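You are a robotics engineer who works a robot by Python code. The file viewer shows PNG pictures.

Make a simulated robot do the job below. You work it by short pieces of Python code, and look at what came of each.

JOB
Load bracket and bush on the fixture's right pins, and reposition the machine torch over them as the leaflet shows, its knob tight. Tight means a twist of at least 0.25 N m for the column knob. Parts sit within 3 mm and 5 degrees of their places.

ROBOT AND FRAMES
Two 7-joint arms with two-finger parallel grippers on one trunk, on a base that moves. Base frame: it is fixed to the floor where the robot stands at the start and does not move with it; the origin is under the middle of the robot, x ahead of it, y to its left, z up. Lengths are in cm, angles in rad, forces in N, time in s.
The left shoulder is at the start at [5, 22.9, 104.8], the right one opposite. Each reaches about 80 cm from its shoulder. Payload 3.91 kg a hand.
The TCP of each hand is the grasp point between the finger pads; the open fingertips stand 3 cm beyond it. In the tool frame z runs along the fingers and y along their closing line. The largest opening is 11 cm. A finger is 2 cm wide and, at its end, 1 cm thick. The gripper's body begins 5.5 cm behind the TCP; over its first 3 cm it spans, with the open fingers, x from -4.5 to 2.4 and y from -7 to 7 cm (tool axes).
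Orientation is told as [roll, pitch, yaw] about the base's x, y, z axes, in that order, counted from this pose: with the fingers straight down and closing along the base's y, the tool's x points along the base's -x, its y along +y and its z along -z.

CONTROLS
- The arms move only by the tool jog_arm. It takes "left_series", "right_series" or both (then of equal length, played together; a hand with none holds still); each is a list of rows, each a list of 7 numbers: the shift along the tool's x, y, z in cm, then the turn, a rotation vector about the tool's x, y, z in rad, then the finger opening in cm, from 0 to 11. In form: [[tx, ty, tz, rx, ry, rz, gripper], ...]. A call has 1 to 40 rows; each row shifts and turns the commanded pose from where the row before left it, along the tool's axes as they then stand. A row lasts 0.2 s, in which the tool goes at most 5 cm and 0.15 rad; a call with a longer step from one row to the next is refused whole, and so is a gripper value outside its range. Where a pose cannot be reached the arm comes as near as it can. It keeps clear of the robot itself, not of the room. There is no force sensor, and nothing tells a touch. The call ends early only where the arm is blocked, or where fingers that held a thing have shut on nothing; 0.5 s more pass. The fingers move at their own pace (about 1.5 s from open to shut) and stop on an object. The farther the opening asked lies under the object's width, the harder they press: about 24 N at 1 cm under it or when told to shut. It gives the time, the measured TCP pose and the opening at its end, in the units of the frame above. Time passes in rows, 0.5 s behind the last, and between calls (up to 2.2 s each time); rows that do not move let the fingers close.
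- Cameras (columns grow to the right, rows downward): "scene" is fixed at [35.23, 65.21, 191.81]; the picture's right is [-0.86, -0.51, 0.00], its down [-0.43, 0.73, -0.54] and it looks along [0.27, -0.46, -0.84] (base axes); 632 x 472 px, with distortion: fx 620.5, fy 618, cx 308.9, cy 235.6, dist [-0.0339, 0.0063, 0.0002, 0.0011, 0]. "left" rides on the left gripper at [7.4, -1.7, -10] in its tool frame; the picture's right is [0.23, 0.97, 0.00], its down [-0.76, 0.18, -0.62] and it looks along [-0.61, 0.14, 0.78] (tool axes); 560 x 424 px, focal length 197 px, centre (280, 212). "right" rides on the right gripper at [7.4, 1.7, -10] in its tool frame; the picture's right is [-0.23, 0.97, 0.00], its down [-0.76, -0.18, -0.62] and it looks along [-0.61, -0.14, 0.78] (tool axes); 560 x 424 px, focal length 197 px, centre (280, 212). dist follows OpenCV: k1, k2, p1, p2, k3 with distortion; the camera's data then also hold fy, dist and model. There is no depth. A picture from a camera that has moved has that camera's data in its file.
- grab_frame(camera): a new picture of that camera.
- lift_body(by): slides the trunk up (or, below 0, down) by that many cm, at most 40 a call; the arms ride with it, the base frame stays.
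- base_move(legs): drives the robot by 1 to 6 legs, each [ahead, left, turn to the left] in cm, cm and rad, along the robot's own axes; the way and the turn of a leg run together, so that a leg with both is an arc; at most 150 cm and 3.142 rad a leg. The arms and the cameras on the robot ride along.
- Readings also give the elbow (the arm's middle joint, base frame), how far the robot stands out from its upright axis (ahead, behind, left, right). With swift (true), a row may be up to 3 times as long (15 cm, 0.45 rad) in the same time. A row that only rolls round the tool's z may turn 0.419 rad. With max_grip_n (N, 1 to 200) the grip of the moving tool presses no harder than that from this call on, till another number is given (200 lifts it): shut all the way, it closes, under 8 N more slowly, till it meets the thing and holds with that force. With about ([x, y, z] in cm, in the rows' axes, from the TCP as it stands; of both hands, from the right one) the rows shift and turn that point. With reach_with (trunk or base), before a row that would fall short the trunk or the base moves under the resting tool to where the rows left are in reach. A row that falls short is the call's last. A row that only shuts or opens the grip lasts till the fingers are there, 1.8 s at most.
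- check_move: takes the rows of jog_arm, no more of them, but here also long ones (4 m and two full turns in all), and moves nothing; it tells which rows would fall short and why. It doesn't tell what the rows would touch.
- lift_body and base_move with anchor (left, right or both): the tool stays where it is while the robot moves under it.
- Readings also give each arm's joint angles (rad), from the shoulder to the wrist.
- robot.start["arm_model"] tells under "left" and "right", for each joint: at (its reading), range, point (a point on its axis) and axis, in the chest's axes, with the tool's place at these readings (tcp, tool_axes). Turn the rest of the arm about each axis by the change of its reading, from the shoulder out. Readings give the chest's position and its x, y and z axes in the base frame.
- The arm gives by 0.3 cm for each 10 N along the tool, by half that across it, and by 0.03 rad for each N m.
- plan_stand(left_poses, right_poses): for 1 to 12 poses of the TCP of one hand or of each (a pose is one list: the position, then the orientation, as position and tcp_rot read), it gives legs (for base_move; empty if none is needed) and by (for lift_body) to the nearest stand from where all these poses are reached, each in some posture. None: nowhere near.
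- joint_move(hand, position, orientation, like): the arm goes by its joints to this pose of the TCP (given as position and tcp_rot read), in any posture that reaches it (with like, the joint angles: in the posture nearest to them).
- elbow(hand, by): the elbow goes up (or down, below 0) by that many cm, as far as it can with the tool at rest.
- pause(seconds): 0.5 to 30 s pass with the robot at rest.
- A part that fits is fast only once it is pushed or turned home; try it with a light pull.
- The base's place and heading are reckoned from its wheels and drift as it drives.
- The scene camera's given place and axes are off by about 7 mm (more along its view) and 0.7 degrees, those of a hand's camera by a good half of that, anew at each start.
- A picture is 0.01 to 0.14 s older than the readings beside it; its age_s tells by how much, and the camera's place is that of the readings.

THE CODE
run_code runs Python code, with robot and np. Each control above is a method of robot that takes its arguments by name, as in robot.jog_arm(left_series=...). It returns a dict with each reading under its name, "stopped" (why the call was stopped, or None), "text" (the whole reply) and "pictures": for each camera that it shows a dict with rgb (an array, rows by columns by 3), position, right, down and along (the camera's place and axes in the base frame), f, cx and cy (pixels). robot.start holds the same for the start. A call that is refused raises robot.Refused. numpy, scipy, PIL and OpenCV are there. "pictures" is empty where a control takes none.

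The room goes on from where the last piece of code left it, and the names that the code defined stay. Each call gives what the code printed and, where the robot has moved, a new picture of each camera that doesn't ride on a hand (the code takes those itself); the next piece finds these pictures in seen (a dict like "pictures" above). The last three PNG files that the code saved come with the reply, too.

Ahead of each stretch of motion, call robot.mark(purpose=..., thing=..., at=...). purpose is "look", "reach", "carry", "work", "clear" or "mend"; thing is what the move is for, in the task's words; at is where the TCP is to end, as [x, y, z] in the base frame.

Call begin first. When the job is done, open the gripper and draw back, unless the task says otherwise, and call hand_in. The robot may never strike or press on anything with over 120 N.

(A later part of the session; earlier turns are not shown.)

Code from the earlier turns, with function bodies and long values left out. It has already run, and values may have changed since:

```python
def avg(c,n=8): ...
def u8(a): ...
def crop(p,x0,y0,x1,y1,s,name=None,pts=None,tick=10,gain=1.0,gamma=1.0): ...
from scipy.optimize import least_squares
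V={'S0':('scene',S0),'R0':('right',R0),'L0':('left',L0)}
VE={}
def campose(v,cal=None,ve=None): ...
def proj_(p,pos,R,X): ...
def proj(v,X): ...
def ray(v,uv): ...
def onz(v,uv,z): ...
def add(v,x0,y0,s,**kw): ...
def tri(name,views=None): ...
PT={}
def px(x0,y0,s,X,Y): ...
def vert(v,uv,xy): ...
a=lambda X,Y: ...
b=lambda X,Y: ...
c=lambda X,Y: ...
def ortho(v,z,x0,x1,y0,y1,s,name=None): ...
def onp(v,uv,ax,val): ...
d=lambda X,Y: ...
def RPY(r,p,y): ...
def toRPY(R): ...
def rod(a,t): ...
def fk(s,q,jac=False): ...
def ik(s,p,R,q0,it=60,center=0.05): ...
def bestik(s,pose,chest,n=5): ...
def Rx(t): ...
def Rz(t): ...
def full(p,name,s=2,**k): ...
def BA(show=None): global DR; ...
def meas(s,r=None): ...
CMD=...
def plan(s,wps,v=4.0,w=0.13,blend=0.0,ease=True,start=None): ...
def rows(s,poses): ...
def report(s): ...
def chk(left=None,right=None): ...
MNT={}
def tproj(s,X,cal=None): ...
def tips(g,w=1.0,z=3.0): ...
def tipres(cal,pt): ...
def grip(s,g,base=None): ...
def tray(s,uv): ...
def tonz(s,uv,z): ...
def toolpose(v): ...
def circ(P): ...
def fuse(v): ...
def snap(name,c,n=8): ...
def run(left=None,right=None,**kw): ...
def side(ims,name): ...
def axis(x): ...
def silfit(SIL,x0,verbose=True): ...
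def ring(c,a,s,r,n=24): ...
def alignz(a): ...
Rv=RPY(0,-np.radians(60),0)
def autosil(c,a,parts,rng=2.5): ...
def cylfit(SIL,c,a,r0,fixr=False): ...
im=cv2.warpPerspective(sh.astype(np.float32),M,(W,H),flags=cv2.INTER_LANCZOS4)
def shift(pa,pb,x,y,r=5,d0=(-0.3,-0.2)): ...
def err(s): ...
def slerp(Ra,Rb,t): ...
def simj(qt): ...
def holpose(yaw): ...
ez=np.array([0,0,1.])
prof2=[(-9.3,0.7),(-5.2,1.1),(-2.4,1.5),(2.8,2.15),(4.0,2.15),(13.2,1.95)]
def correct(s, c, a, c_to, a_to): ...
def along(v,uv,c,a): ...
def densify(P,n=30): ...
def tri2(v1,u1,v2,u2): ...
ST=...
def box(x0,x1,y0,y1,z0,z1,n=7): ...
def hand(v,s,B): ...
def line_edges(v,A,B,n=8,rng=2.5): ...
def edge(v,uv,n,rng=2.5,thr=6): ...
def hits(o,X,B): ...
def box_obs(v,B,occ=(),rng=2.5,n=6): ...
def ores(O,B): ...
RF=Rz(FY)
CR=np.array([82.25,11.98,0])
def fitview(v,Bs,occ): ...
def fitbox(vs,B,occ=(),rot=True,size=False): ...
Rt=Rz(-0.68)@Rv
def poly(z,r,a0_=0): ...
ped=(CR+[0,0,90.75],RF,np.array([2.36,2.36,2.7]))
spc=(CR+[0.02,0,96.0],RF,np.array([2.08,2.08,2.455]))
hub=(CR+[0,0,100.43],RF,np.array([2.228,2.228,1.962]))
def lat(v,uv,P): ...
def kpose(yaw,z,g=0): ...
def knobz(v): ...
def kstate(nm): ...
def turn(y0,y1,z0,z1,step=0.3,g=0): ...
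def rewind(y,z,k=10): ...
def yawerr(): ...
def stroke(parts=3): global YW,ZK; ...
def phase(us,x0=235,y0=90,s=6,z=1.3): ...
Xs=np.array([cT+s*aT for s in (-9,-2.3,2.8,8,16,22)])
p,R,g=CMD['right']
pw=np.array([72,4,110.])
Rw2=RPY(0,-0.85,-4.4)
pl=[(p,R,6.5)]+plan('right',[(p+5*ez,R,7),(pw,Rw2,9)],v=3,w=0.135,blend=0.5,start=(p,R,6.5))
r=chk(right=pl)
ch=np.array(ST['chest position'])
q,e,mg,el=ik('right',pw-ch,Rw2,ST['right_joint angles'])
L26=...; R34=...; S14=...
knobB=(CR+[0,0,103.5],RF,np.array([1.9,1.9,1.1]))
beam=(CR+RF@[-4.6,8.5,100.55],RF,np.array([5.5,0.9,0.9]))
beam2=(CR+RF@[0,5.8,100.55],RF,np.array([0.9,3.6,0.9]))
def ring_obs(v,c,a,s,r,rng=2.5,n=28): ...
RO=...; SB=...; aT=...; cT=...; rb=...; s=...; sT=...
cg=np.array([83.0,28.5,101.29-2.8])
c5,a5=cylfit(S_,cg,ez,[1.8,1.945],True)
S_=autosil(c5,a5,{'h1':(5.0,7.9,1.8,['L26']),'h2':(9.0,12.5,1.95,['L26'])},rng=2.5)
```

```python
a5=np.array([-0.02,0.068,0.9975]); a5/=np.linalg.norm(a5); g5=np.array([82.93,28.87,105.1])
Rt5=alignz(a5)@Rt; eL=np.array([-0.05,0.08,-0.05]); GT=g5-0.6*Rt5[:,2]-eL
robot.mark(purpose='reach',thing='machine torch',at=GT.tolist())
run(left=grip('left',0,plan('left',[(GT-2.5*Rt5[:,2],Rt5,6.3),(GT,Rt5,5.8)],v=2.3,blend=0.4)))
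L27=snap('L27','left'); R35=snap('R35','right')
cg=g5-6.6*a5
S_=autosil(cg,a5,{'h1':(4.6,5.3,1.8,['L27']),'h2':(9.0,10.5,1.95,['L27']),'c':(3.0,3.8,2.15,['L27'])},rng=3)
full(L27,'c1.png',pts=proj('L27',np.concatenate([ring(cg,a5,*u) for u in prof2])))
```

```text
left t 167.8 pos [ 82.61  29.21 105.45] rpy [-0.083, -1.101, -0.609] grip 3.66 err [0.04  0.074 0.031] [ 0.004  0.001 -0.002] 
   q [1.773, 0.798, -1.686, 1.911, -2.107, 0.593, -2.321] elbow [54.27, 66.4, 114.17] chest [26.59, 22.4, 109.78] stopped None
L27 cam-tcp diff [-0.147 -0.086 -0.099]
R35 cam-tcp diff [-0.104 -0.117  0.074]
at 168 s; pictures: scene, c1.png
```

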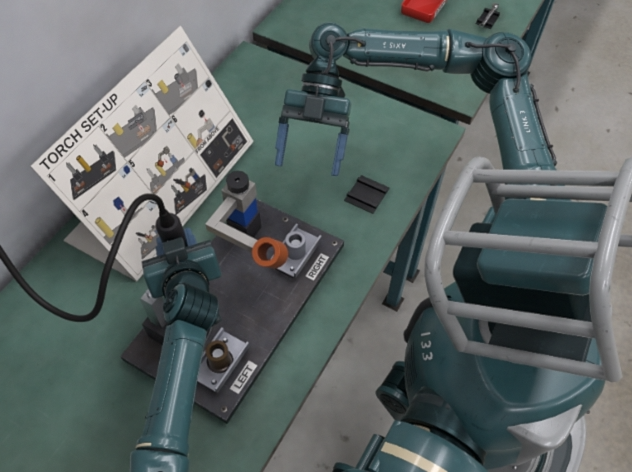

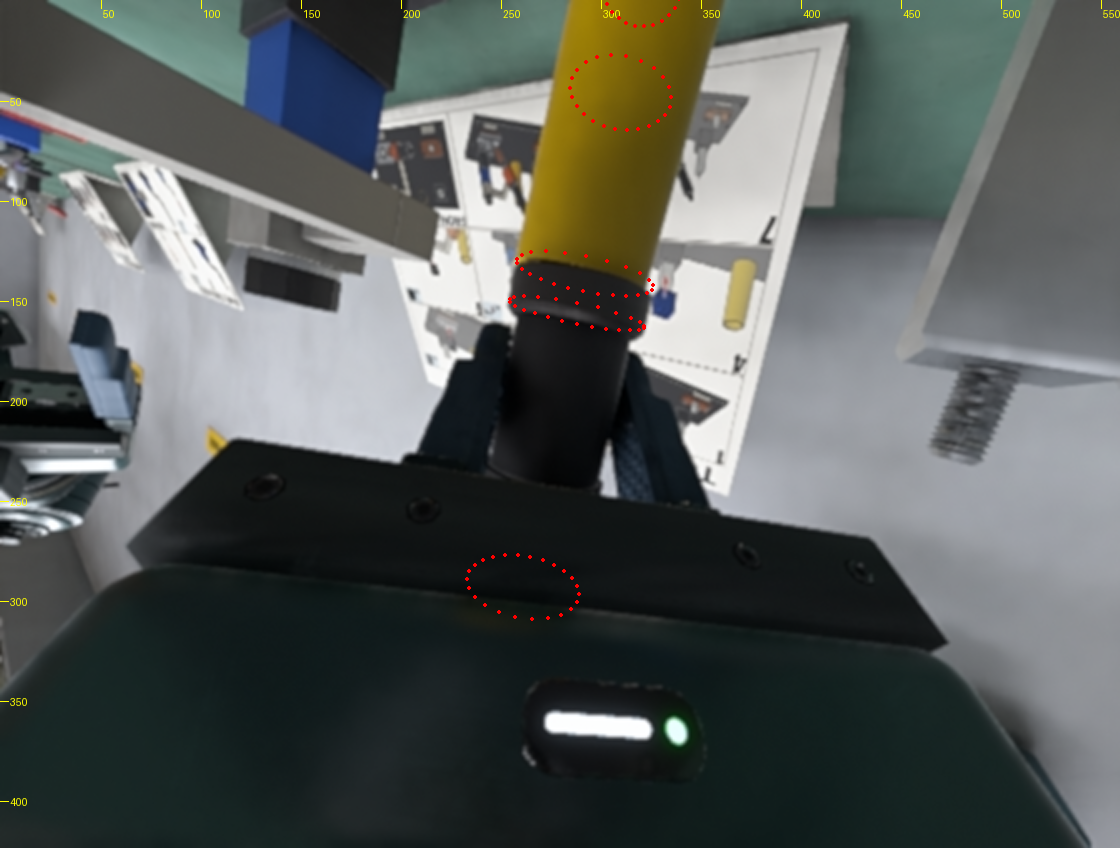

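```python
p6,R6_=correct('left',g5,a5,[83.0,28.5,g5[2]],ez)
RI=alignz(aT)@Rv
def tpose(sg_): return cT+sg_*aT-0.6*RI[:,2]-np.array([0,0.05,-0.05])
sg0=sT+13.0+3.5+2.0
robot.mark(purpose='carry',thing='machine torch',at=tpose(sg0).tolist())
run(left=plan('left',[(p6+0.4*ez,R6_),(p6+2.5*ez,)],v=0.8,w=0.04,ease=False))
if err('left')[2]>-0.45:
    pl=plan('left',[(p6+18.5*ez,),(tpose(sg0+3.5),RI),(tpose(sg0),)],v=2.3,w=0.08,blend=0.45)
    for p,R,g in pl: print(np.round(p+R@(np.array([0,0,0.6])+16.5*np.array([0.866,0,0.5])),1),end=' ')
    r=chk(left=pl+[(tpose(sg0-8),RI,0),(tpose(sT+3.5),RI,0),(tpose(sT+3.5)-7*RI[:,2],RI,7)])
```

```text
left t 169.3 pos [ 82.75  28.96 107.85] rpy [-0.012, -1.041, -0.671] grip 3.65 err [ 0.103  0.216 -0.093] [-0.001  0.009 -0.001] 
   q [1.859, 0.756, -1.688, 1.869, -1.943, 0.679, -2.428] elbow [54.51, 65.33, 116.42] chest [26.63, 22.42, 109.78] stopped None
[83.1 28.4 91.9] [83.1 28.4 93.5] [83.1 28.4 95.7] [83.1 28.4 97.9] [ 83.1  28.4 100.1] [ 83.1  28.4 102.3] [ 83.1  28.4 104.4] [ 82.9  28.4 106.4] [ 82.   28.1 107. ] [ 80.7  27.7 106.9] [ 79.4  27.2 106.8] [ 78.1  26.8 106.8] [ 76.9  26.4 106.7] [ 75.7  25.9 106.8] [ 74.6  25.5 106.8] [ 73.5  25.1 106.9] [ 72.5  24.7 107. ] [ 71.5  24.4 107.1] [ 70.6  24.  107.2] [ 70.2  23.3 106.3] [ 70.2  22.5 105. ] [ 70.2  22.1 104.3] 25 rows: every row is in reach
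at 169 s; pictures: scene
```

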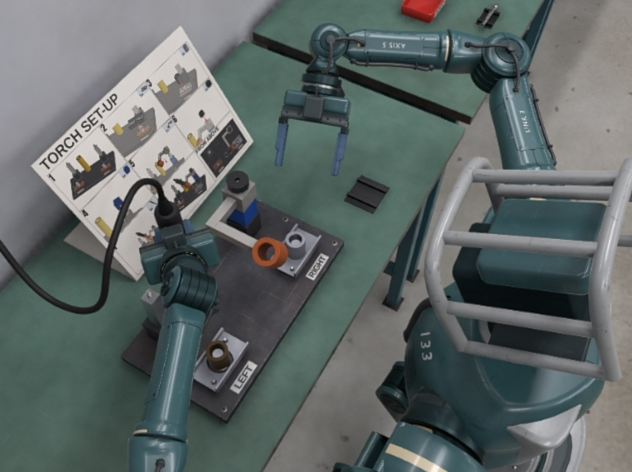

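```python
run(left=pl)
L28=snap('L28','left',12); R36=snap('R36','right'); S15=snap('S15','scene')
fitview('R36',[ped,spc,hub],[knobB]); VE['S15']=VE['S14']
prof3=[(-10.2,0.8),(-5.2,1.12),(-2.8,1.47),(2.8,2.15),(4.0,2.15),(13.2,1.95)]
cg=cT+(sg0-6.3)*aT
PP=np.concatenate([ring(cg,aT,*u) for u in prof3]+[ring(cT,aT,sT,2.45)])
crop(R36,215,120,325,255,7,'c1.png',pts=proj('R36',PP))
crop(L28,200,0,400,260,4,'c2.png',pts=proj('L28',PP))
crop(S15,180,190,310,310,7,'c3.png',pts=proj('S15',PP))
```

```text
left t 174.3 pos [ 69.42  30.7  118.87] rpy [-0.863, -0.854, 0.715] grip 3.66 err [-0.087  0.18  -0.021] [ 0.001  0.002 -0.006] 
   q [2.276, 0.763, -1.597, 2.283, -1.986, 1.278, -1.148] elbow [50.1, 65.2, 125.15] chest [26.63, 22.41, 109.74] stopped None
L28 cam-tcp diff [ 0.09  -0.151 -0.034]
R36 cam-tcp diff [-0.104 -0.127  0.074]
R36 view shift [ 0.076  0.251 -0.091] 0.170967020811642 93
at 175 s; pictures: scene, c1.png, c2.png, c3.png
```

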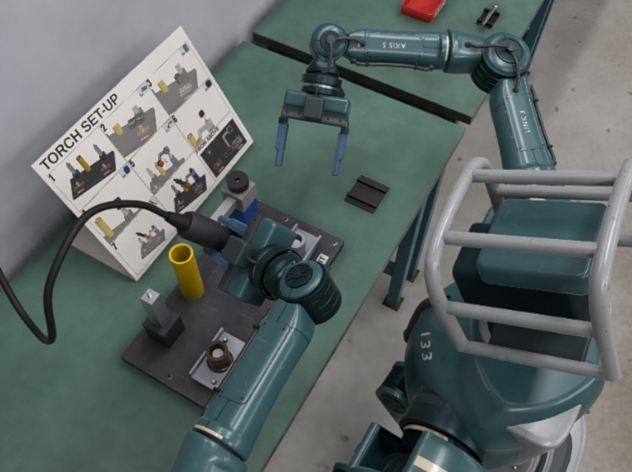

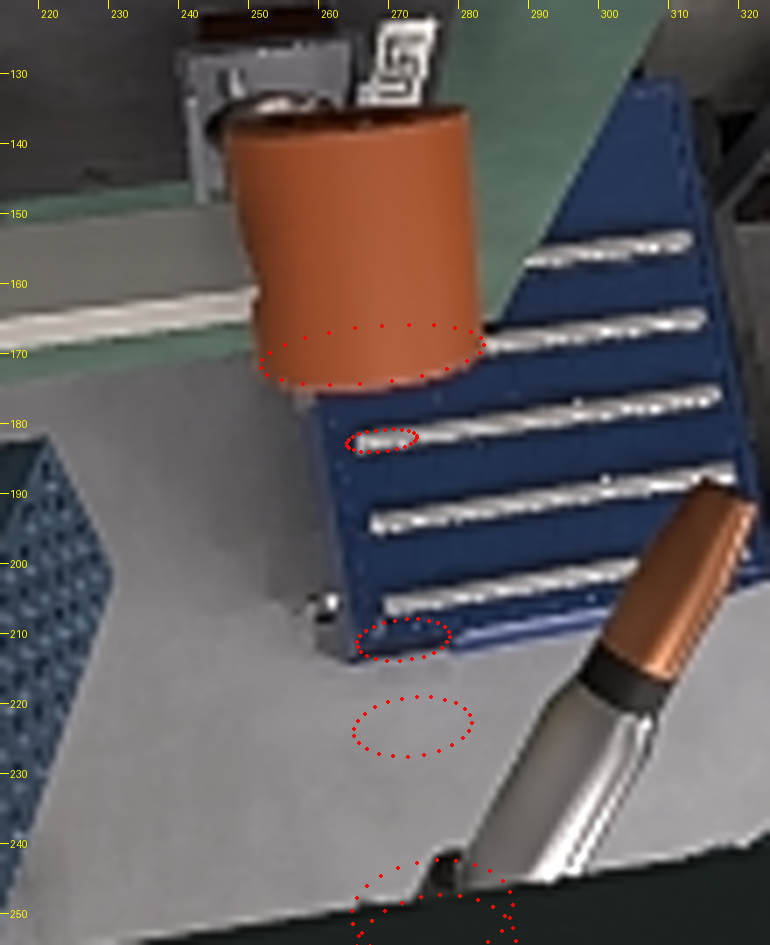

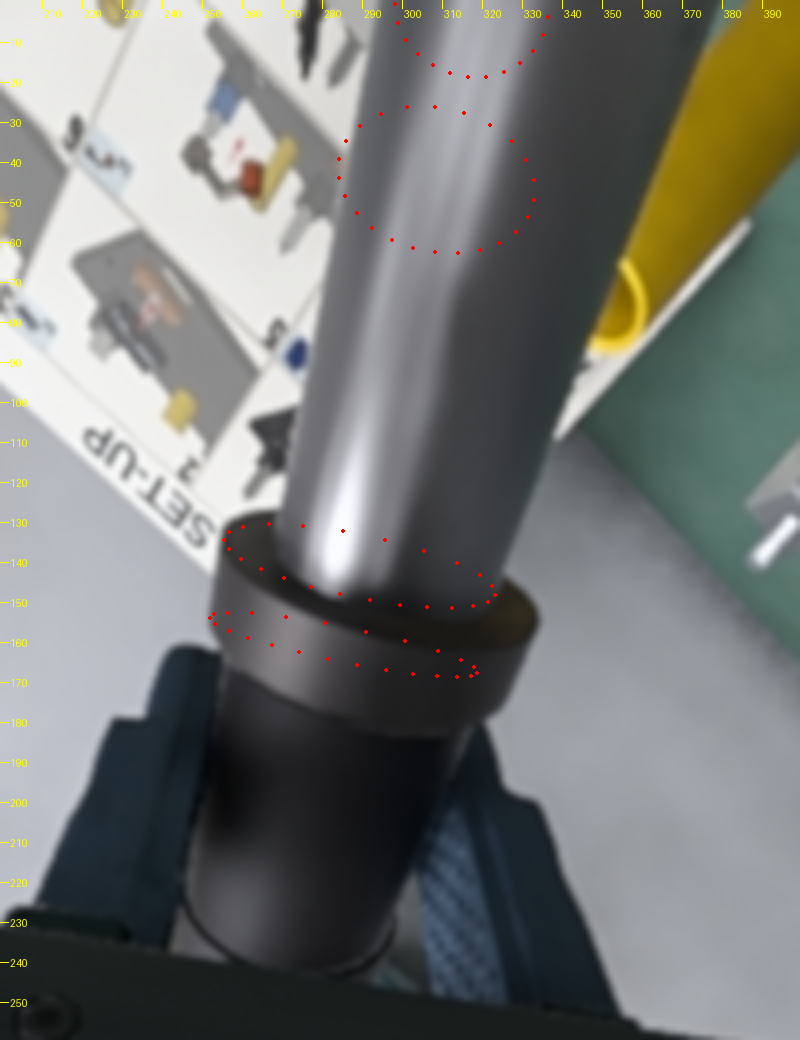

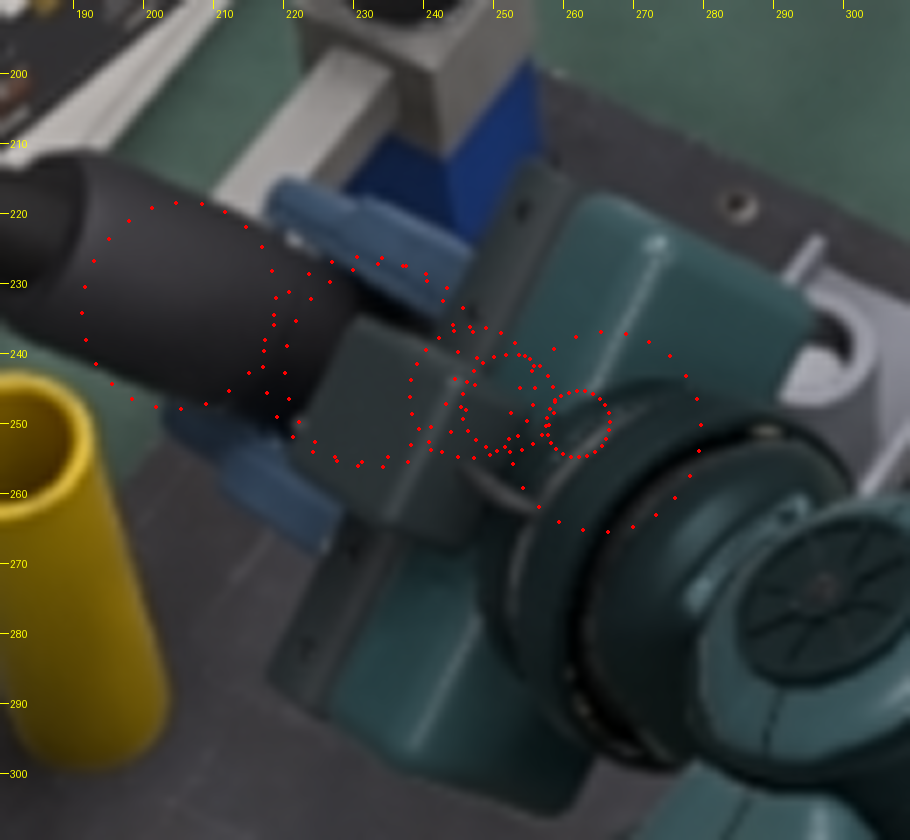

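```python
def torchfit(vL,vR,th0,vS=None,partsR=True):
    tp,tR=toolpose(vL); a=tR@np.array([-np.cos(th0),0,-np.sin(th0)]); c=tp+0.6*tR[:,2]-6.3*a
    for it,rg in enumerate((6,3,2)):
        parts={'bar':(-1.8,1.8,1.47,[vL]+([vR] if partsR else [])),'h1':(5.0,5.6,1.8,[]),'h2':(9.5,12.5,1.945,[vS] if vS else [])}
        if partsR is True: parts['noz']=(-7.8,-5.3,1.115,[vR])
        S_=autosil(c,a,parts,rng=rg); S_={k:[(v,u) for v,u in x if not(v==vR and u[1]>243-(u[0]-280)*0.14)] for k,x in S_.items()}
        c,a=cylfit(S_,c,a,[parts[k][2] for k in S_],True)
    at_=tR.T@a; ct_=tR.T@(c-tp); print('in tool',ct_,at_,'angle',np.degrees(np.arctan2(-at_[2],-at_[0])))
    return c,a,S_
c7,a7,S_=torchfit('L28','R36',0.0,'S15')
s_tip=along('R36',px(215,120,7,728,492),c7,a7); print('tip s',s_tip,c7+s_tip*a7, 'band',along('R36',px(215,120,7,634,662),c7,a7))
side([crop(R36,255,170,335,255,7,pts=[u for k in S_ for v,u in S_[k] if v=='R36']),crop(L28,220,0,400,260,3,pts=[u for k in S_ for v,u in S_[k] if v=='L28'])],'c1.png')
full(L28,'c2.png')
```

```text
axis [ 66.879  27.798 113.818] [0.51  0.433 0.743] tilt 30.19502436040803 r [1.47  1.8   1.946 1.115] medres 0.04033319088352084 56
axis [ 66.849  27.801 113.837] [0.513 0.431 0.742] tilt 30.17594439931608 r [1.471 1.8   1.946 1.116] medres 0.023720228340936678 54
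axis [ 66.858  27.805 113.829] [0.516 0.43  0.741] tilt 30.160289917998895 r [1.47  1.8   1.946 1.116] medres 0.02675271177506533 54
in tool [6.3   0.033 0.597] [-1.     0.005  0.024] angle -1.3525356753415816
tip s -9.928219469235163 [ 61.736  23.532 106.475] band -5.049308112259546
at 175 s; pictures: c1.png, c2.png
```

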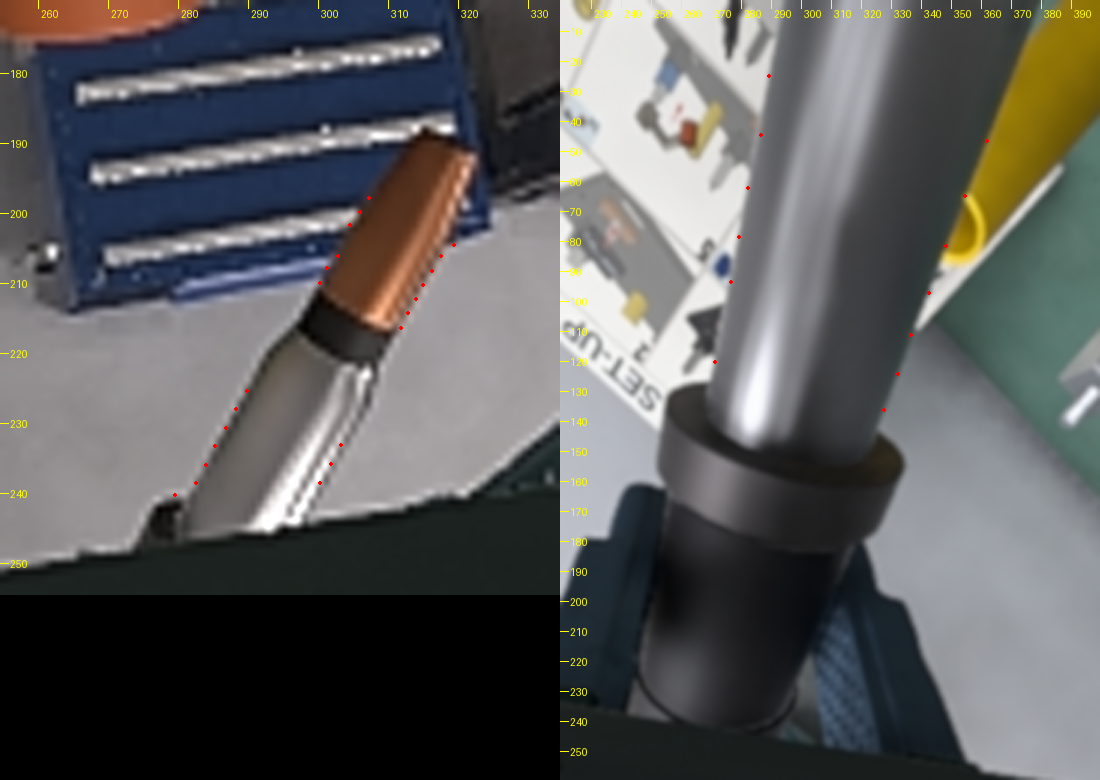

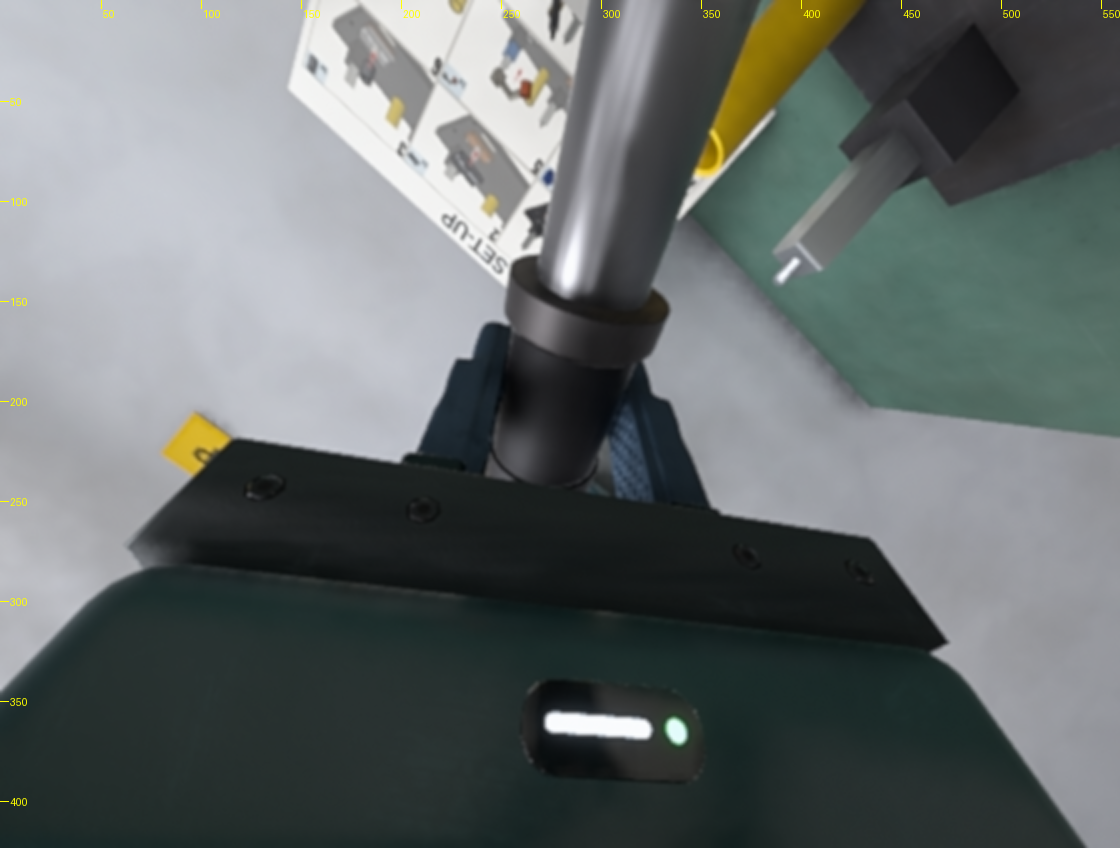

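```python
MO=cT+sT*aT; ex=np.cross(np.cross(aT,[1,0,0]),aT); ex/=np.linalg.norm(ex); nT=np.cross(aT,ex)
def adir(deg): return np.cos(np.radians(deg))*aT+np.sin(np.radians(deg))*ex
tip=c7-10.1*a7
p8,R8_=correct('left',tip,a7,MO+2.2*adir(13),adir(13)); print(p8,toRPY(R8_),nT)
pl=plan('left',[(p8,R8_)],v=1.0,w=0.045)
r=chk(left=pl+[(p8-3.7*ex-6*aT,R8_,0),(p8-3.7*ex-15*aT,R8_,0),(p8-3.7*ex-15*aT-7*R8_[:,2],R8_,7)])
print([np.round(p+R@(CMD['left'][1].T@(tip-CMD['left'][0]))-MO,1)@np.c_[ex,nT,aT] for p,R,g in pl])
if 'every row' in r['text']:
    robot.mark(purpose='mend',thing='machine torch',at=p8.tolist())
    run(left=pl)
    L29=snap('L29','left',12); R37=snap('R37','right'); S16=snap('S16','scene'); VE['S16']=VE['S14']
    fitview('R37',[ped,spc,hub],[knobB])
    side([crop(R37,215,120,325,255,6),crop(L29,200,0,400,260,3)],'c1.png')
```

```text
[ 73.537  30.151 118.507] [-1.255 -1.021  1.202] [-0.     0.866 -0.5  ]
13 rows: every row is in reach
[array([-8.16 ,  0.056,  4.38 ]), array([-7.363,  0.119,  4.063]), array([-6.265,  0.046,  3.78 ]), array([-5.169,  0.023,  3.41 ]), array([-4.072,  0.086,  3.09 ]), array([-2.974,  0.013,  2.806]), array([-1.876,  0.026,  2.573]), array([-0.778,  0.04 ,  2.339]), array([0.12 , 0.003, 2.194]), array([0.52 , 0.003, 2.191])]
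left t 177.5 pos [ 73.53  30.2  118.46] rpy [-1.244, -1.025, 1.19] grip 3.65 err [-0.007  0.049 -0.047] [ 0.006  0.004 -0.002] 
   q [2.225, 0.627, -1.749, 2.278, -2.449, 1.436, -0.906] elbow [52.9, 61.8, 125.51] chest [26.64, 22.41, 109.74] stopped None
L29 cam-tcp diff [-0.03   0.06   0.146]
R37 cam-tcp diff [-0.104 -0.107  0.084]
R37 view shift [ 0.08   0.258 -0.089] 0.18909077254963869 94
at 178 s; pictures: scene, c1.png
```

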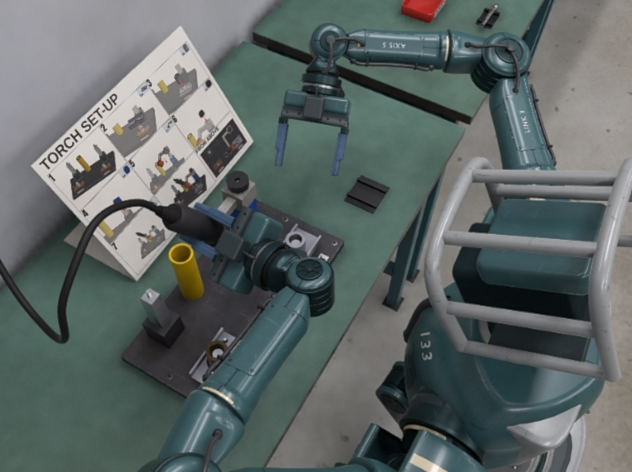

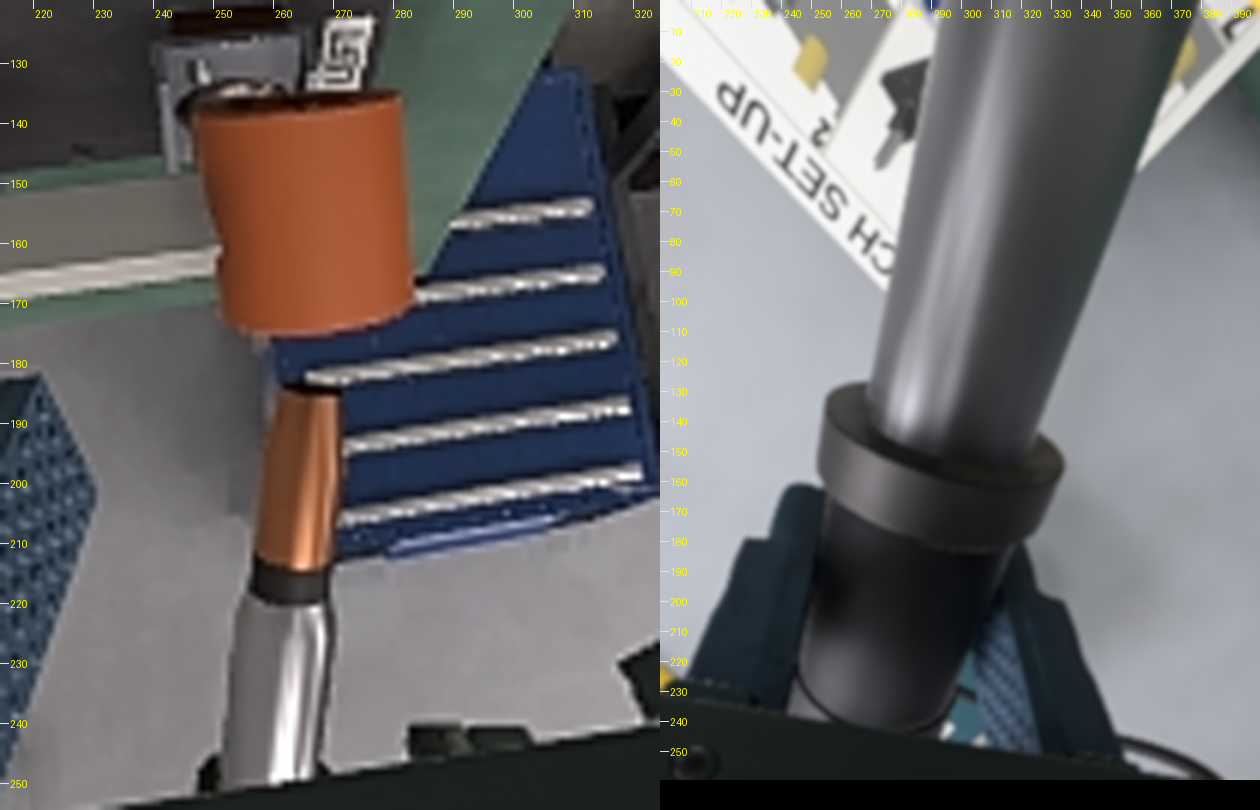

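```python
import inspect
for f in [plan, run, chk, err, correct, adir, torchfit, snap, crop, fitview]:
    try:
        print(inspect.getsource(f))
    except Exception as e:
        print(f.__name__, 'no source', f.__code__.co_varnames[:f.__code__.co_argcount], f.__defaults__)
c,a,_=torchfit('L29','R37',-0.02,'S16')
print(c,a, np.degrees(np.arccos(a@aT)), a@ex, a@nT)
print(CMD['left'])
```

```text
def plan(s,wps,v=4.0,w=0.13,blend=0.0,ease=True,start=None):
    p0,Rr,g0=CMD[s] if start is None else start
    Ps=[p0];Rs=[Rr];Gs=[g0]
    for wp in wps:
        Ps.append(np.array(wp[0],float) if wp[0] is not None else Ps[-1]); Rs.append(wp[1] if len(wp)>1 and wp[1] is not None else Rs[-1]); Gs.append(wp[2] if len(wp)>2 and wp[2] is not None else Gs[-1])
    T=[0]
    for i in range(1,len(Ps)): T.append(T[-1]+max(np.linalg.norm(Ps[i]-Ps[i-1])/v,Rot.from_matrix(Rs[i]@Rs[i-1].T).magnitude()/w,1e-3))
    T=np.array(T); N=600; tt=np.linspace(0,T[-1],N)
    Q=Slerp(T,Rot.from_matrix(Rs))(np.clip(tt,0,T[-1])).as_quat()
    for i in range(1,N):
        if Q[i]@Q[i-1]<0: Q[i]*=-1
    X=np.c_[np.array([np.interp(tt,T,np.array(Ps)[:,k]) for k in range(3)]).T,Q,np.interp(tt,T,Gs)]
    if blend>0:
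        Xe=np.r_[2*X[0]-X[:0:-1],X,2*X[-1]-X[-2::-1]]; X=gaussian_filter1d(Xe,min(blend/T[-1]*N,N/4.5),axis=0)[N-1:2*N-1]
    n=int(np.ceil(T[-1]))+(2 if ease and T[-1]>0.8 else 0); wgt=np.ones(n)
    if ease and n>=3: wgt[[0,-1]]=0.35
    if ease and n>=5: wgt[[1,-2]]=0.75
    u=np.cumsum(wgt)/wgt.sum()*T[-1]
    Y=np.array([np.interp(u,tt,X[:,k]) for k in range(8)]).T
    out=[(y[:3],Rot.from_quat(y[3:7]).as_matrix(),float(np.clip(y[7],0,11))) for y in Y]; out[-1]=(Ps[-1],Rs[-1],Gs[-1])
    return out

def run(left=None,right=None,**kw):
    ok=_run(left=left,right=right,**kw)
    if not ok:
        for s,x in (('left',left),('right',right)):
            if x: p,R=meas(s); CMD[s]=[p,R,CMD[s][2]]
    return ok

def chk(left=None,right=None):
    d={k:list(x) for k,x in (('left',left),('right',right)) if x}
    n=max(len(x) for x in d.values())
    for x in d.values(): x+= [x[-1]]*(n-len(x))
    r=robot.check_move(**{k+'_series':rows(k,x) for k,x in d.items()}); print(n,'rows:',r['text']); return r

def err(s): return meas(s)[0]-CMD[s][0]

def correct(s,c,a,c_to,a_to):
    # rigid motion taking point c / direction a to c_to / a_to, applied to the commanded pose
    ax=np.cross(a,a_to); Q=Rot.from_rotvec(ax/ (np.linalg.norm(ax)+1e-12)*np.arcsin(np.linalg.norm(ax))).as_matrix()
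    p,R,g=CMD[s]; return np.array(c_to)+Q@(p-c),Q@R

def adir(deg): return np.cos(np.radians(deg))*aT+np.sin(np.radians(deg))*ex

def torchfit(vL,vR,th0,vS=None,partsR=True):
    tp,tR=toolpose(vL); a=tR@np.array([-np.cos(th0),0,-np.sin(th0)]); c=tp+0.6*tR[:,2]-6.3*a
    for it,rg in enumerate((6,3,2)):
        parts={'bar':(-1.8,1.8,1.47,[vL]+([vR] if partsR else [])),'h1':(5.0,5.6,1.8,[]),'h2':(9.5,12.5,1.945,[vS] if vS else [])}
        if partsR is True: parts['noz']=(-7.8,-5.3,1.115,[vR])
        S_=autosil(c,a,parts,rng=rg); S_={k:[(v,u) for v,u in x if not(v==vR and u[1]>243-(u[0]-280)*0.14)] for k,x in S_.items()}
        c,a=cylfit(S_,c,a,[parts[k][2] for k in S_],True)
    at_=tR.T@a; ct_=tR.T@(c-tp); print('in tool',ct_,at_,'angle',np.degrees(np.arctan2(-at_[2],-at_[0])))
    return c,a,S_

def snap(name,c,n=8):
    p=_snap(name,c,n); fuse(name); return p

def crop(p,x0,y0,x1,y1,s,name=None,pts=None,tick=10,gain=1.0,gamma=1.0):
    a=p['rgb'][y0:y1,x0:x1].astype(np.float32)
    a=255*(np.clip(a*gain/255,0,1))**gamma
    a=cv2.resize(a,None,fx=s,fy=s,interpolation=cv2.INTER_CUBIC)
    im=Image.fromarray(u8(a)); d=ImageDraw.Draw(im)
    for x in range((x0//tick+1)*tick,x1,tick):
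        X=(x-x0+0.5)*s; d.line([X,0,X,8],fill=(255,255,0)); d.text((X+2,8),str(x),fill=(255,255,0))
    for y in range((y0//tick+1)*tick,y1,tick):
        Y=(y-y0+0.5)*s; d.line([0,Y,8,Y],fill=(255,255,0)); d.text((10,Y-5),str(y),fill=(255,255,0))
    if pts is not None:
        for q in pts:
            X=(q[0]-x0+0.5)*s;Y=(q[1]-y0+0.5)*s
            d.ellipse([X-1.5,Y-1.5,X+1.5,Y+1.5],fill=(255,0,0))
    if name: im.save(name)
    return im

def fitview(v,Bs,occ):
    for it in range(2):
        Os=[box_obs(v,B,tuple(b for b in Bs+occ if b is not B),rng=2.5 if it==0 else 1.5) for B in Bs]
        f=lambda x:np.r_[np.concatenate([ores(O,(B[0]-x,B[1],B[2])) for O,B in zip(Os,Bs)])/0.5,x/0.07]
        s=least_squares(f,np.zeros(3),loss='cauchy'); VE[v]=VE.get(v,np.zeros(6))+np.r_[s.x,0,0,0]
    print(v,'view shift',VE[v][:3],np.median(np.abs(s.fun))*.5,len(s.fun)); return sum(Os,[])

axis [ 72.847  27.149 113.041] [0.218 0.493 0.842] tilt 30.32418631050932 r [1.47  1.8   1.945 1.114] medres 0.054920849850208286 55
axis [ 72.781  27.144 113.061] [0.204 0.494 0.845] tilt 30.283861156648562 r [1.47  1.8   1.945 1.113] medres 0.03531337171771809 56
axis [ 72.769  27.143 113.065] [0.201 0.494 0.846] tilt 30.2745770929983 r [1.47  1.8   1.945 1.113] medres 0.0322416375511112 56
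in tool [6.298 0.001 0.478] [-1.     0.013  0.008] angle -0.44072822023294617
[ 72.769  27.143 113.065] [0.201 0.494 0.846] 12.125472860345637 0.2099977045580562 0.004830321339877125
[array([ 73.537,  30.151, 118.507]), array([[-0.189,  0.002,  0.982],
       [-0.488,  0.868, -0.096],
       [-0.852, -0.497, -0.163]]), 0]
at 178 s; pictures: none, as the robot has not moved
```

```python
full(V['L29'],'a.png'); full(V['R37'],'b.png'); full(V['S16'],'c.png')
tip=c-10.1*a
d=tip-MO; print('tip rel mouth ex,nT,aT',d@ex,d@nT,d@aT, 'ex',ex)
# straighten entirely with tip going to depth
for depth in (0,-1,-2,-3,-4,-5,-6):
    pn,Rn=correct('left',tip,a,MO+depth*aT,aT)
    print(depth,pn,toRPY(Rn))
    pl=plan('left',[(pn,Rn,0),(pn-(12.9+depth+0.4)*aT,Rn,0)],v=2,w=0.06)
    chk(left=pl)
```

```text
Traceback (most recent call last):
  File "code95", line 1, in <module>
    full(V['L29'],'a.png'); full(V['R37'],'b.png'); full(V['S16'],'c.png')
    ~~~~^^^^^^^^^^^^^^^^^^
  File "code11", line 13, in full
    def full(p,name,s=2,**k): return crop(p,0,0,p['rgb'].shape[1],p['rgb'].shape[0],s,name,tick=50,**k)
                                                ~^^^^^^^
TypeError: tuple indices must be integers or slices, not str
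at 178 s; pictures: none, as the robot has not moved
```

```python
print(type(V['L29']),len(V['L29']),[type(x) for x in V['L29']])
full(V['L29'][0],'a.png'); full(V['R37'][0],'b.png'); full(V['S16'][0],'c.png')
tip=c-10.1*a
d=tip-MO; print('tip rel mouth ex,nT,aT',d@ex,d@nT,d@aT, 'ex',ex)
for depth in (1,0,-1,-2,-3,-4,-5,-6):
    pn,Rn=correct('left',tip,a,MO+depth*aT,aT)
    print(depth,pn,toRPY(Rn))
    pl=plan('left',[(pn,Rn,0),(pn-(12.9+depth+0.4)*aT,Rn,0)],v=2,w=0.06)
    chk(left=pl)
```

```text
<class 'tuple'> 2 [<class 'str'>, <class 'dict'>]
Traceback (most recent call last):
  File "code96", line 2, in <module>
    full(V['L29'][0],'a.png'); full(V['R37'][0],'b.png'); full(V['S16'][0],'c.png')
    ~~~~^^^^^^^^^^^^^^^^^^^^^
  File "code11", line 13, in full
    def full(p,name,s=2,**k): return crop(p,0,0,p['rgb'].shape[1],p['rgb'].shape[0],s,name,tick=50,**k)
                                                ~^^^^^^^
TypeError: string indices must be integers, not 'str'
at 178 s; pictures: none, as the robot has not moved
```

```python
full(V['L29'][1],'a.png'); full(V['R37'][1],'b.png'); full(V['S16'][1],'c.png')
tip=c-10.1*a
d=tip-MO; print('tip rel mouth ex,nT,aT',d@ex,d@nT,d@aT, 'ex',ex)
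for depth in (1,0,-1,-2,-3,-4,-5,-6):
    pn,Rn=correct('left',tip,a,MO+depth*aT,aT)
    print(depth,pn,toRPY(Rn))
    pl=plan('left',[(pn,Rn,0),(pn-(12.9+depth+0.4)*aT,Rn,0)],v=2,w=0.06)
    chk(left=pl)
```

```text
tip rel mouth ex,nT,aT 0.5588504937388967 -0.12832495921069348 2.179280015610858 ex [1.    0.005 0.008]
1 [ 69.544  29.716 117.654] [-1.61  -1.056  1.615]
13 rows: every row is in reach
0 [ 69.553  29.216 116.788] [-1.61  -1.056  1.615]
13 rows: every row is in reach
-1 [ 69.562  28.716 115.922] [-1.61  -1.056  1.615]
12 rows: every row is in reach
-2 [ 69.571  28.216 115.056] [-1.61  -1.056  1.615]
12 rows: every row is in reach
-3 [ 69.581  27.716 114.19 ] [-1.61  -1.056  1.615]
11 rows: every row is in reach
-4 [ 69.59   27.216 113.324] [-1.61  -1.056  1.615]
11 rows: every row is in reach
-5 [ 69.599  26.716 112.458] [-1.61  -1.056  1.615]
11 rows: every row is in reach
-6 [ 69.608  26.217 111.592] [-1.61  -1.056  1.615]
11 rows: every row is in reach
at 178 s; pictures: scene, a.png, b.png, c.png
```

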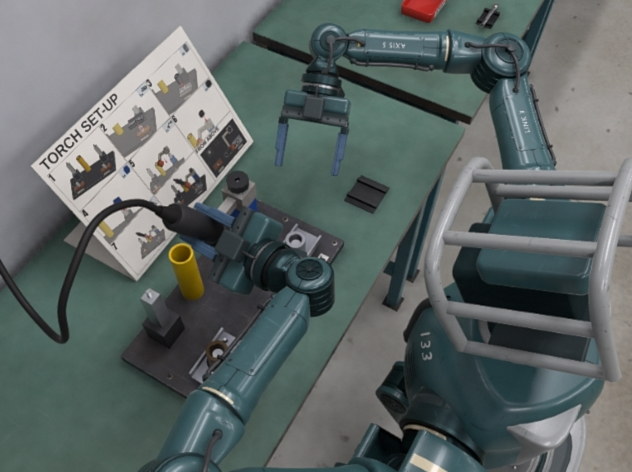

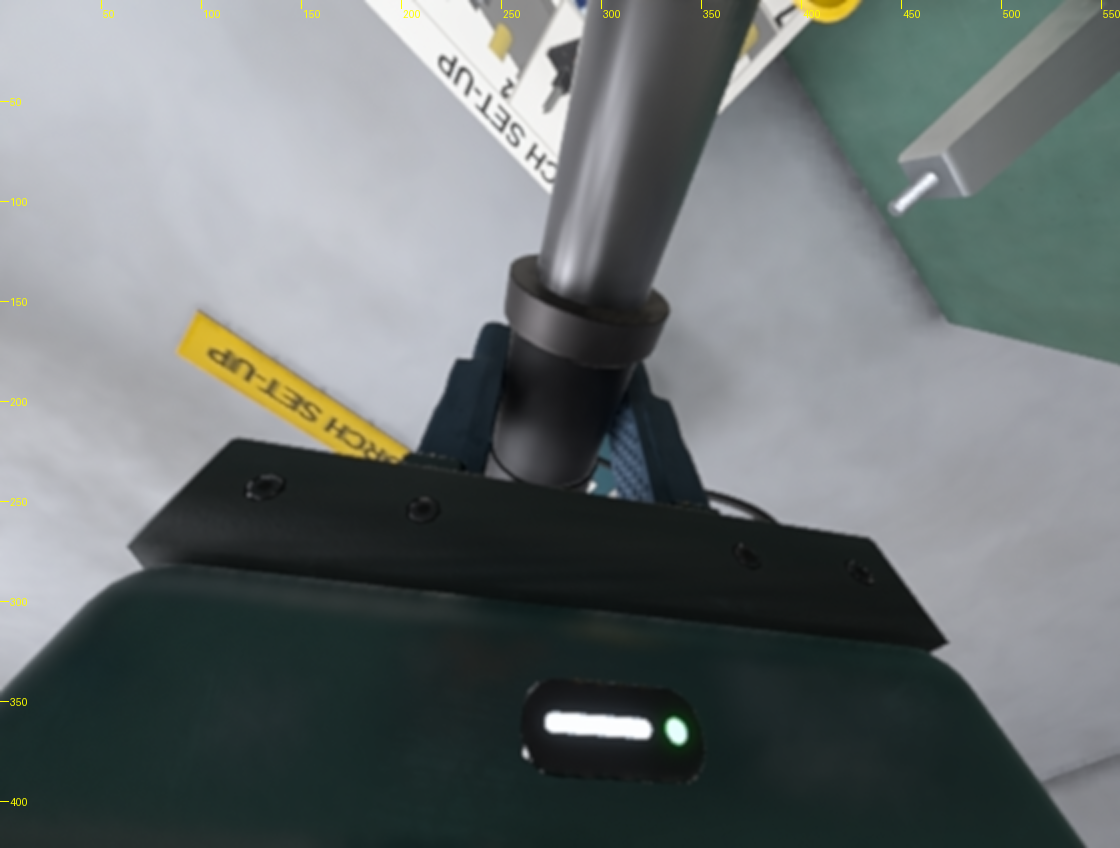

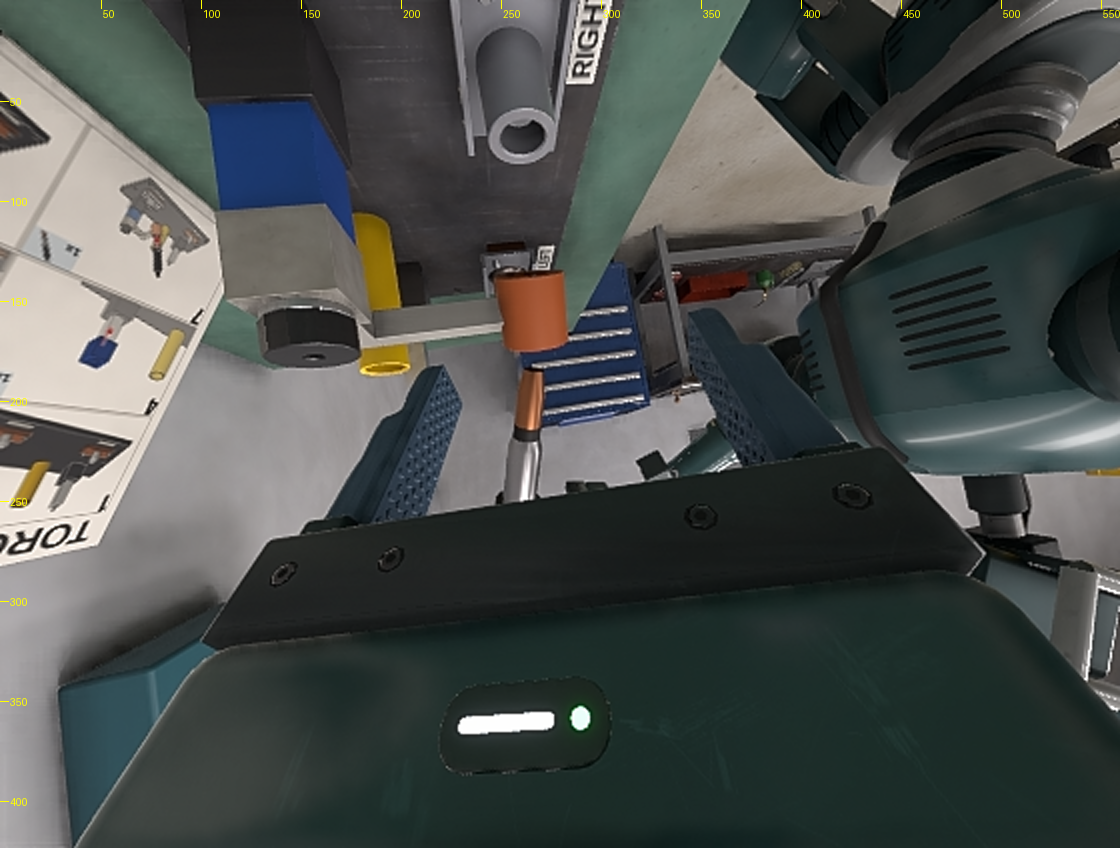

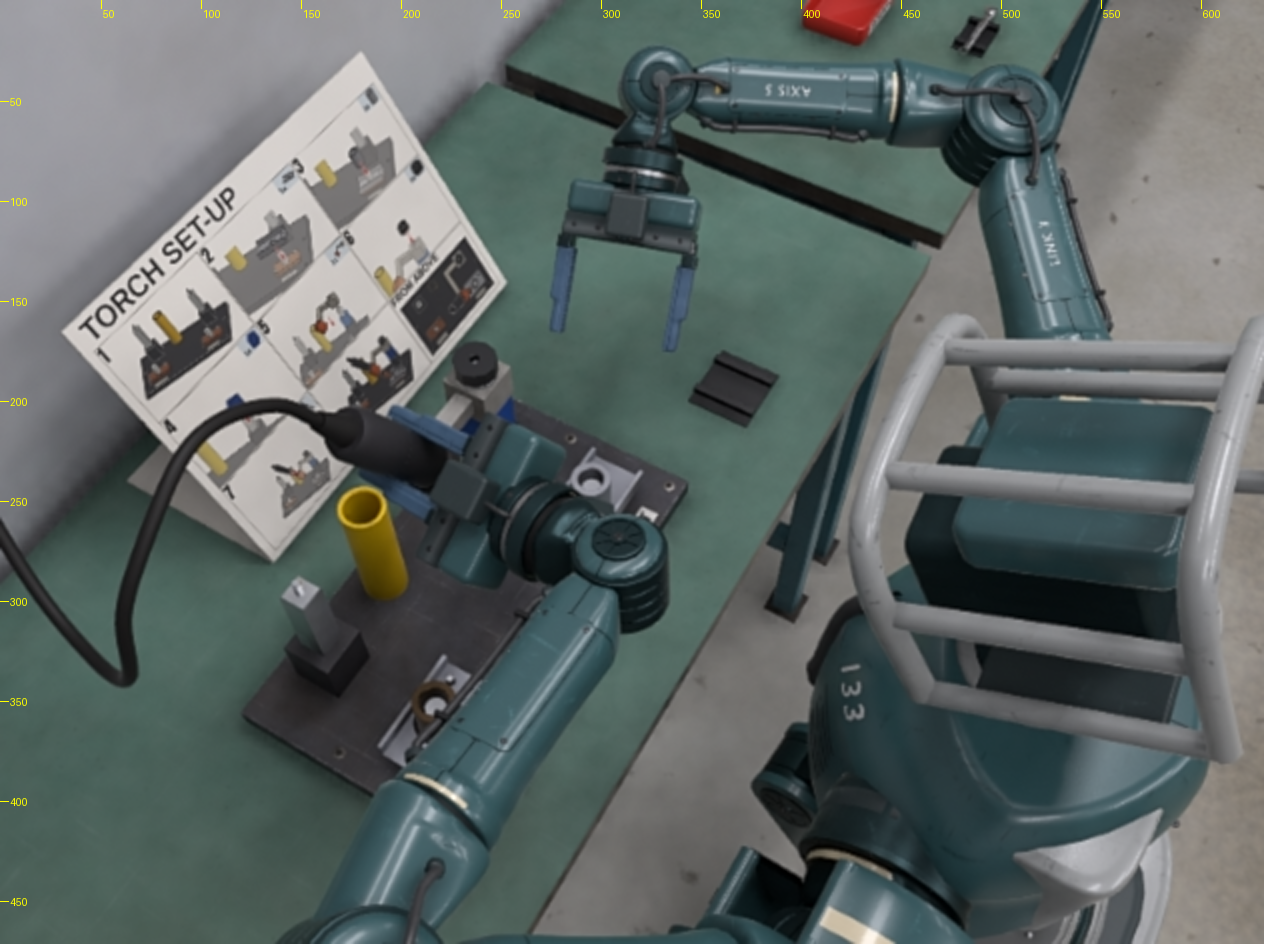

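```python
print(VE.get('R37'))
pts=np.r_[ring(cT,aT,sT,1.52),ring(cT,aT,sT,2.4),ring(c,a,-10.1,0.8),ring(c,a,-5,1.115),ring(c,a,-2,1.47)]
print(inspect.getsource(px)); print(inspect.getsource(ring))
im=crop(V['R37'][1],215,120,325,255,7,'a.png',pts=px('R37',pts))
im2=crop(V['R37'][1],215,120,325,255,7,'b.png')
side([im,im2],'a.png')
```

```text
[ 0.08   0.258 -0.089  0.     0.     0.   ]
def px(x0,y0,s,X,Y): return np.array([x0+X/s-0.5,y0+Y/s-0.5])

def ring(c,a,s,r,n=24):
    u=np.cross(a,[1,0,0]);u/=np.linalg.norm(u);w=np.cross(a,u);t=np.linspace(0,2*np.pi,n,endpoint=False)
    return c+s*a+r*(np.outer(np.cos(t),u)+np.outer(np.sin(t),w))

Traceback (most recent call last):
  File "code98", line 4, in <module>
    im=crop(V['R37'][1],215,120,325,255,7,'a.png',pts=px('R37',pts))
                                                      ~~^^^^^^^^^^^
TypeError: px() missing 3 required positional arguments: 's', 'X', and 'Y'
at 178 s; pictures: none, as the robot has not moved
```

```python
try:
    uv=proj('R37',pts)
except Exception as e:
    print(e); uv=proj(V['R37'][1],pts)
im=crop(V['R37'][1],215,120,325,255,7,None,pts=uv)
im2=crop(V['R37'][1],215,120,325,255,7,None)
side([im,im2],'a.png')
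```

```text
at 178 s; pictures: a.png
```

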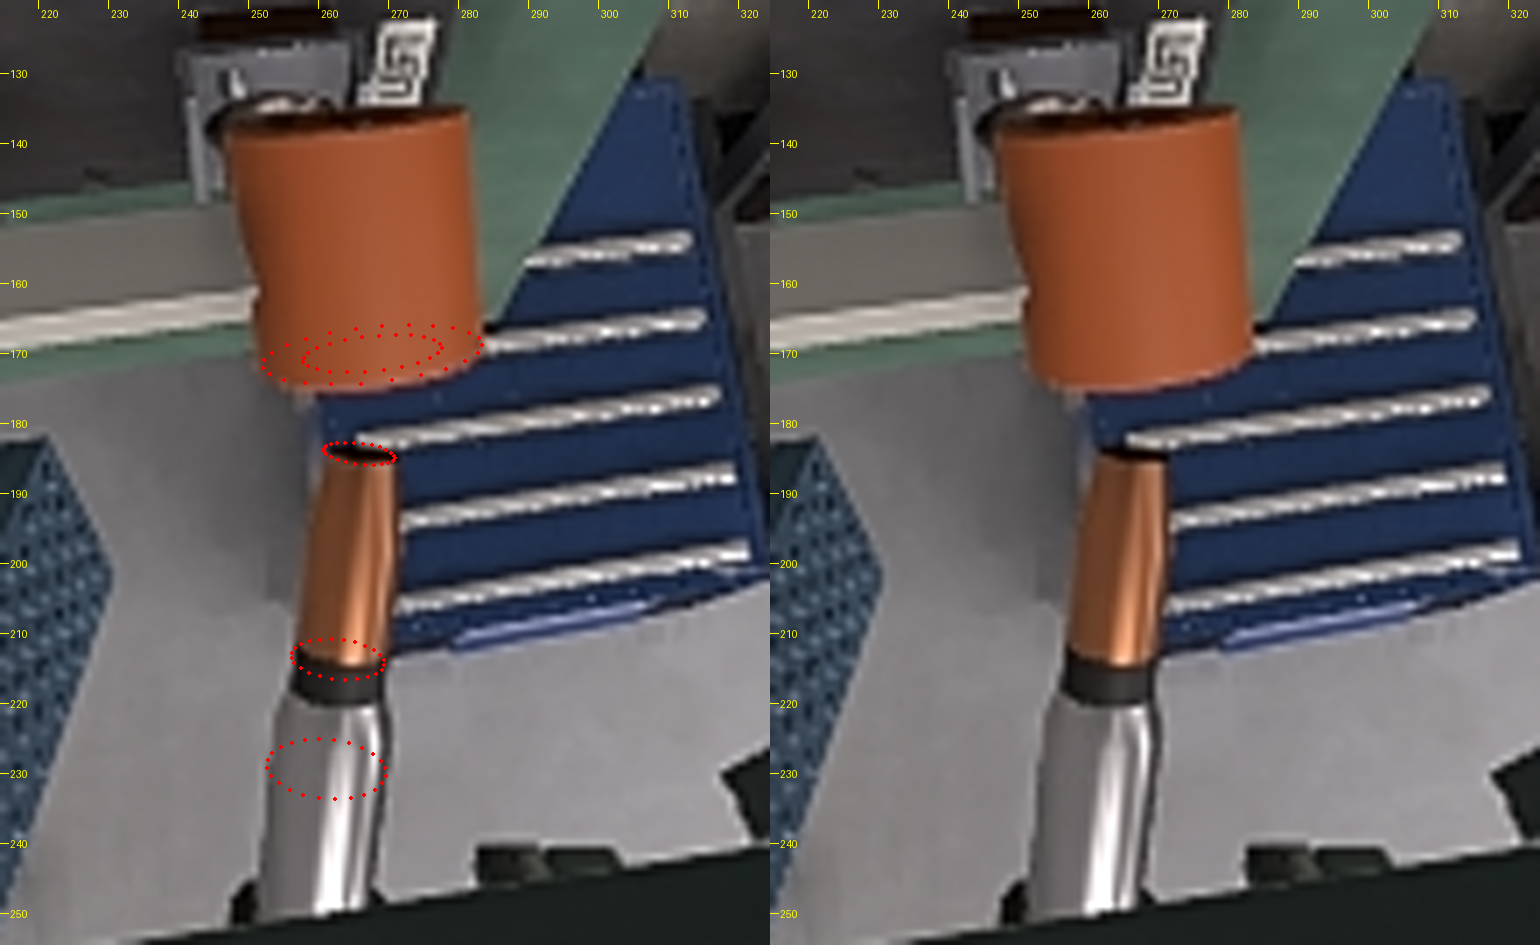

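```python
w1=correct('left',tip,a,MO+0.0*aT,adir(7))
w2=correct('left',tip,a,MO-1.5*aT,aT)
robot.mark(purpose='carry',thing='machine torch',at=[float(x) for x in w2[0]])
pl=plan('left',[(w1[0],w1[1],0),(w2[0],w2[1],0)],v=0.6,w=0.03,blend=0.5)
print(len(pl)); run(left=pl)
L=snap('L30','left'); R=snap('R38','right'); S=snap('S17','scene'); VE['S17']=VE['S14']
fitview('R38',[ped,spc,hub],[knobB])
c,a,_=torchfit('L30','R38',-0.01,'S17')
tip=c-10.1*a; d=tip-MO; print('tip rel mouth ex,nT,aT',d@ex,d@nT,d@aT,'tilt ex,nT',np.degrees(a@ex),np.degrees(a@nT))
pts=np.r_[ring(cT,aT,sT,1.52),ring(cT,aT,sT,2.4),ring(c,a,-10.1,0.8),ring(c,a,-5,1.115),ring(c,a,-2,1.47)]
side([crop(R,215,120,325,255,7,None,pts=proj('R38',pts)),crop(R,215,120,325,255,7,None)],'a.png'); full(L,'b.png')
```

```text
11
left t 180.2 pos [ 69.61  28.47 115.52] rpy [-1.607, -1.054, 1.612] grip 3.67 err [0.043 0.004 0.031] [-0.002  0.002  0.   ] 
   q [2.267, 0.386, -1.911, 2.398, -2.611, 1.784, -0.572] elbow [54.66, 55.27, 128.01] chest [26.78, 22.53, 109.81] stopped None
L30 cam-tcp diff [-0.032  0.048 -0.069]
R38 cam-tcp diff [-0.104 -0.107  0.074]
R38 view shift [ 0.07   0.248 -0.081] 0.17975162898949343 93
axis [ 69.743  25.383 110.007] [-0.007  0.488  0.873] tilt 29.188078128378866 r [1.47  1.8   1.945 1.116] medres 0.10052875523739757 48
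axis [ 69.691  25.387 110.004] [0.013 0.485 0.874] tilt 29.045842055928887 r [1.47  1.8   1.944 1.116] medres 0.043696506955145493 42
axis [ 69.73   25.397 109.998] [0.027 0.488 0.873] tilt 29.21113972038245 r [1.47  1.8   1.944 1.115] medres 0.03973543416923353 43
in tool [6.295 0.021 0.006] [-0.999 -0.007  0.047] angle -2.678152656915044
tip rel mouth ex,nT,aT -0.7595894274662308 0.07900724710833089 -1.5385937238371235 tilt ex,nT 2.0845832861061404 -0.7806067591316886
at 180 s; pictures: scene, a.png, b.png
```

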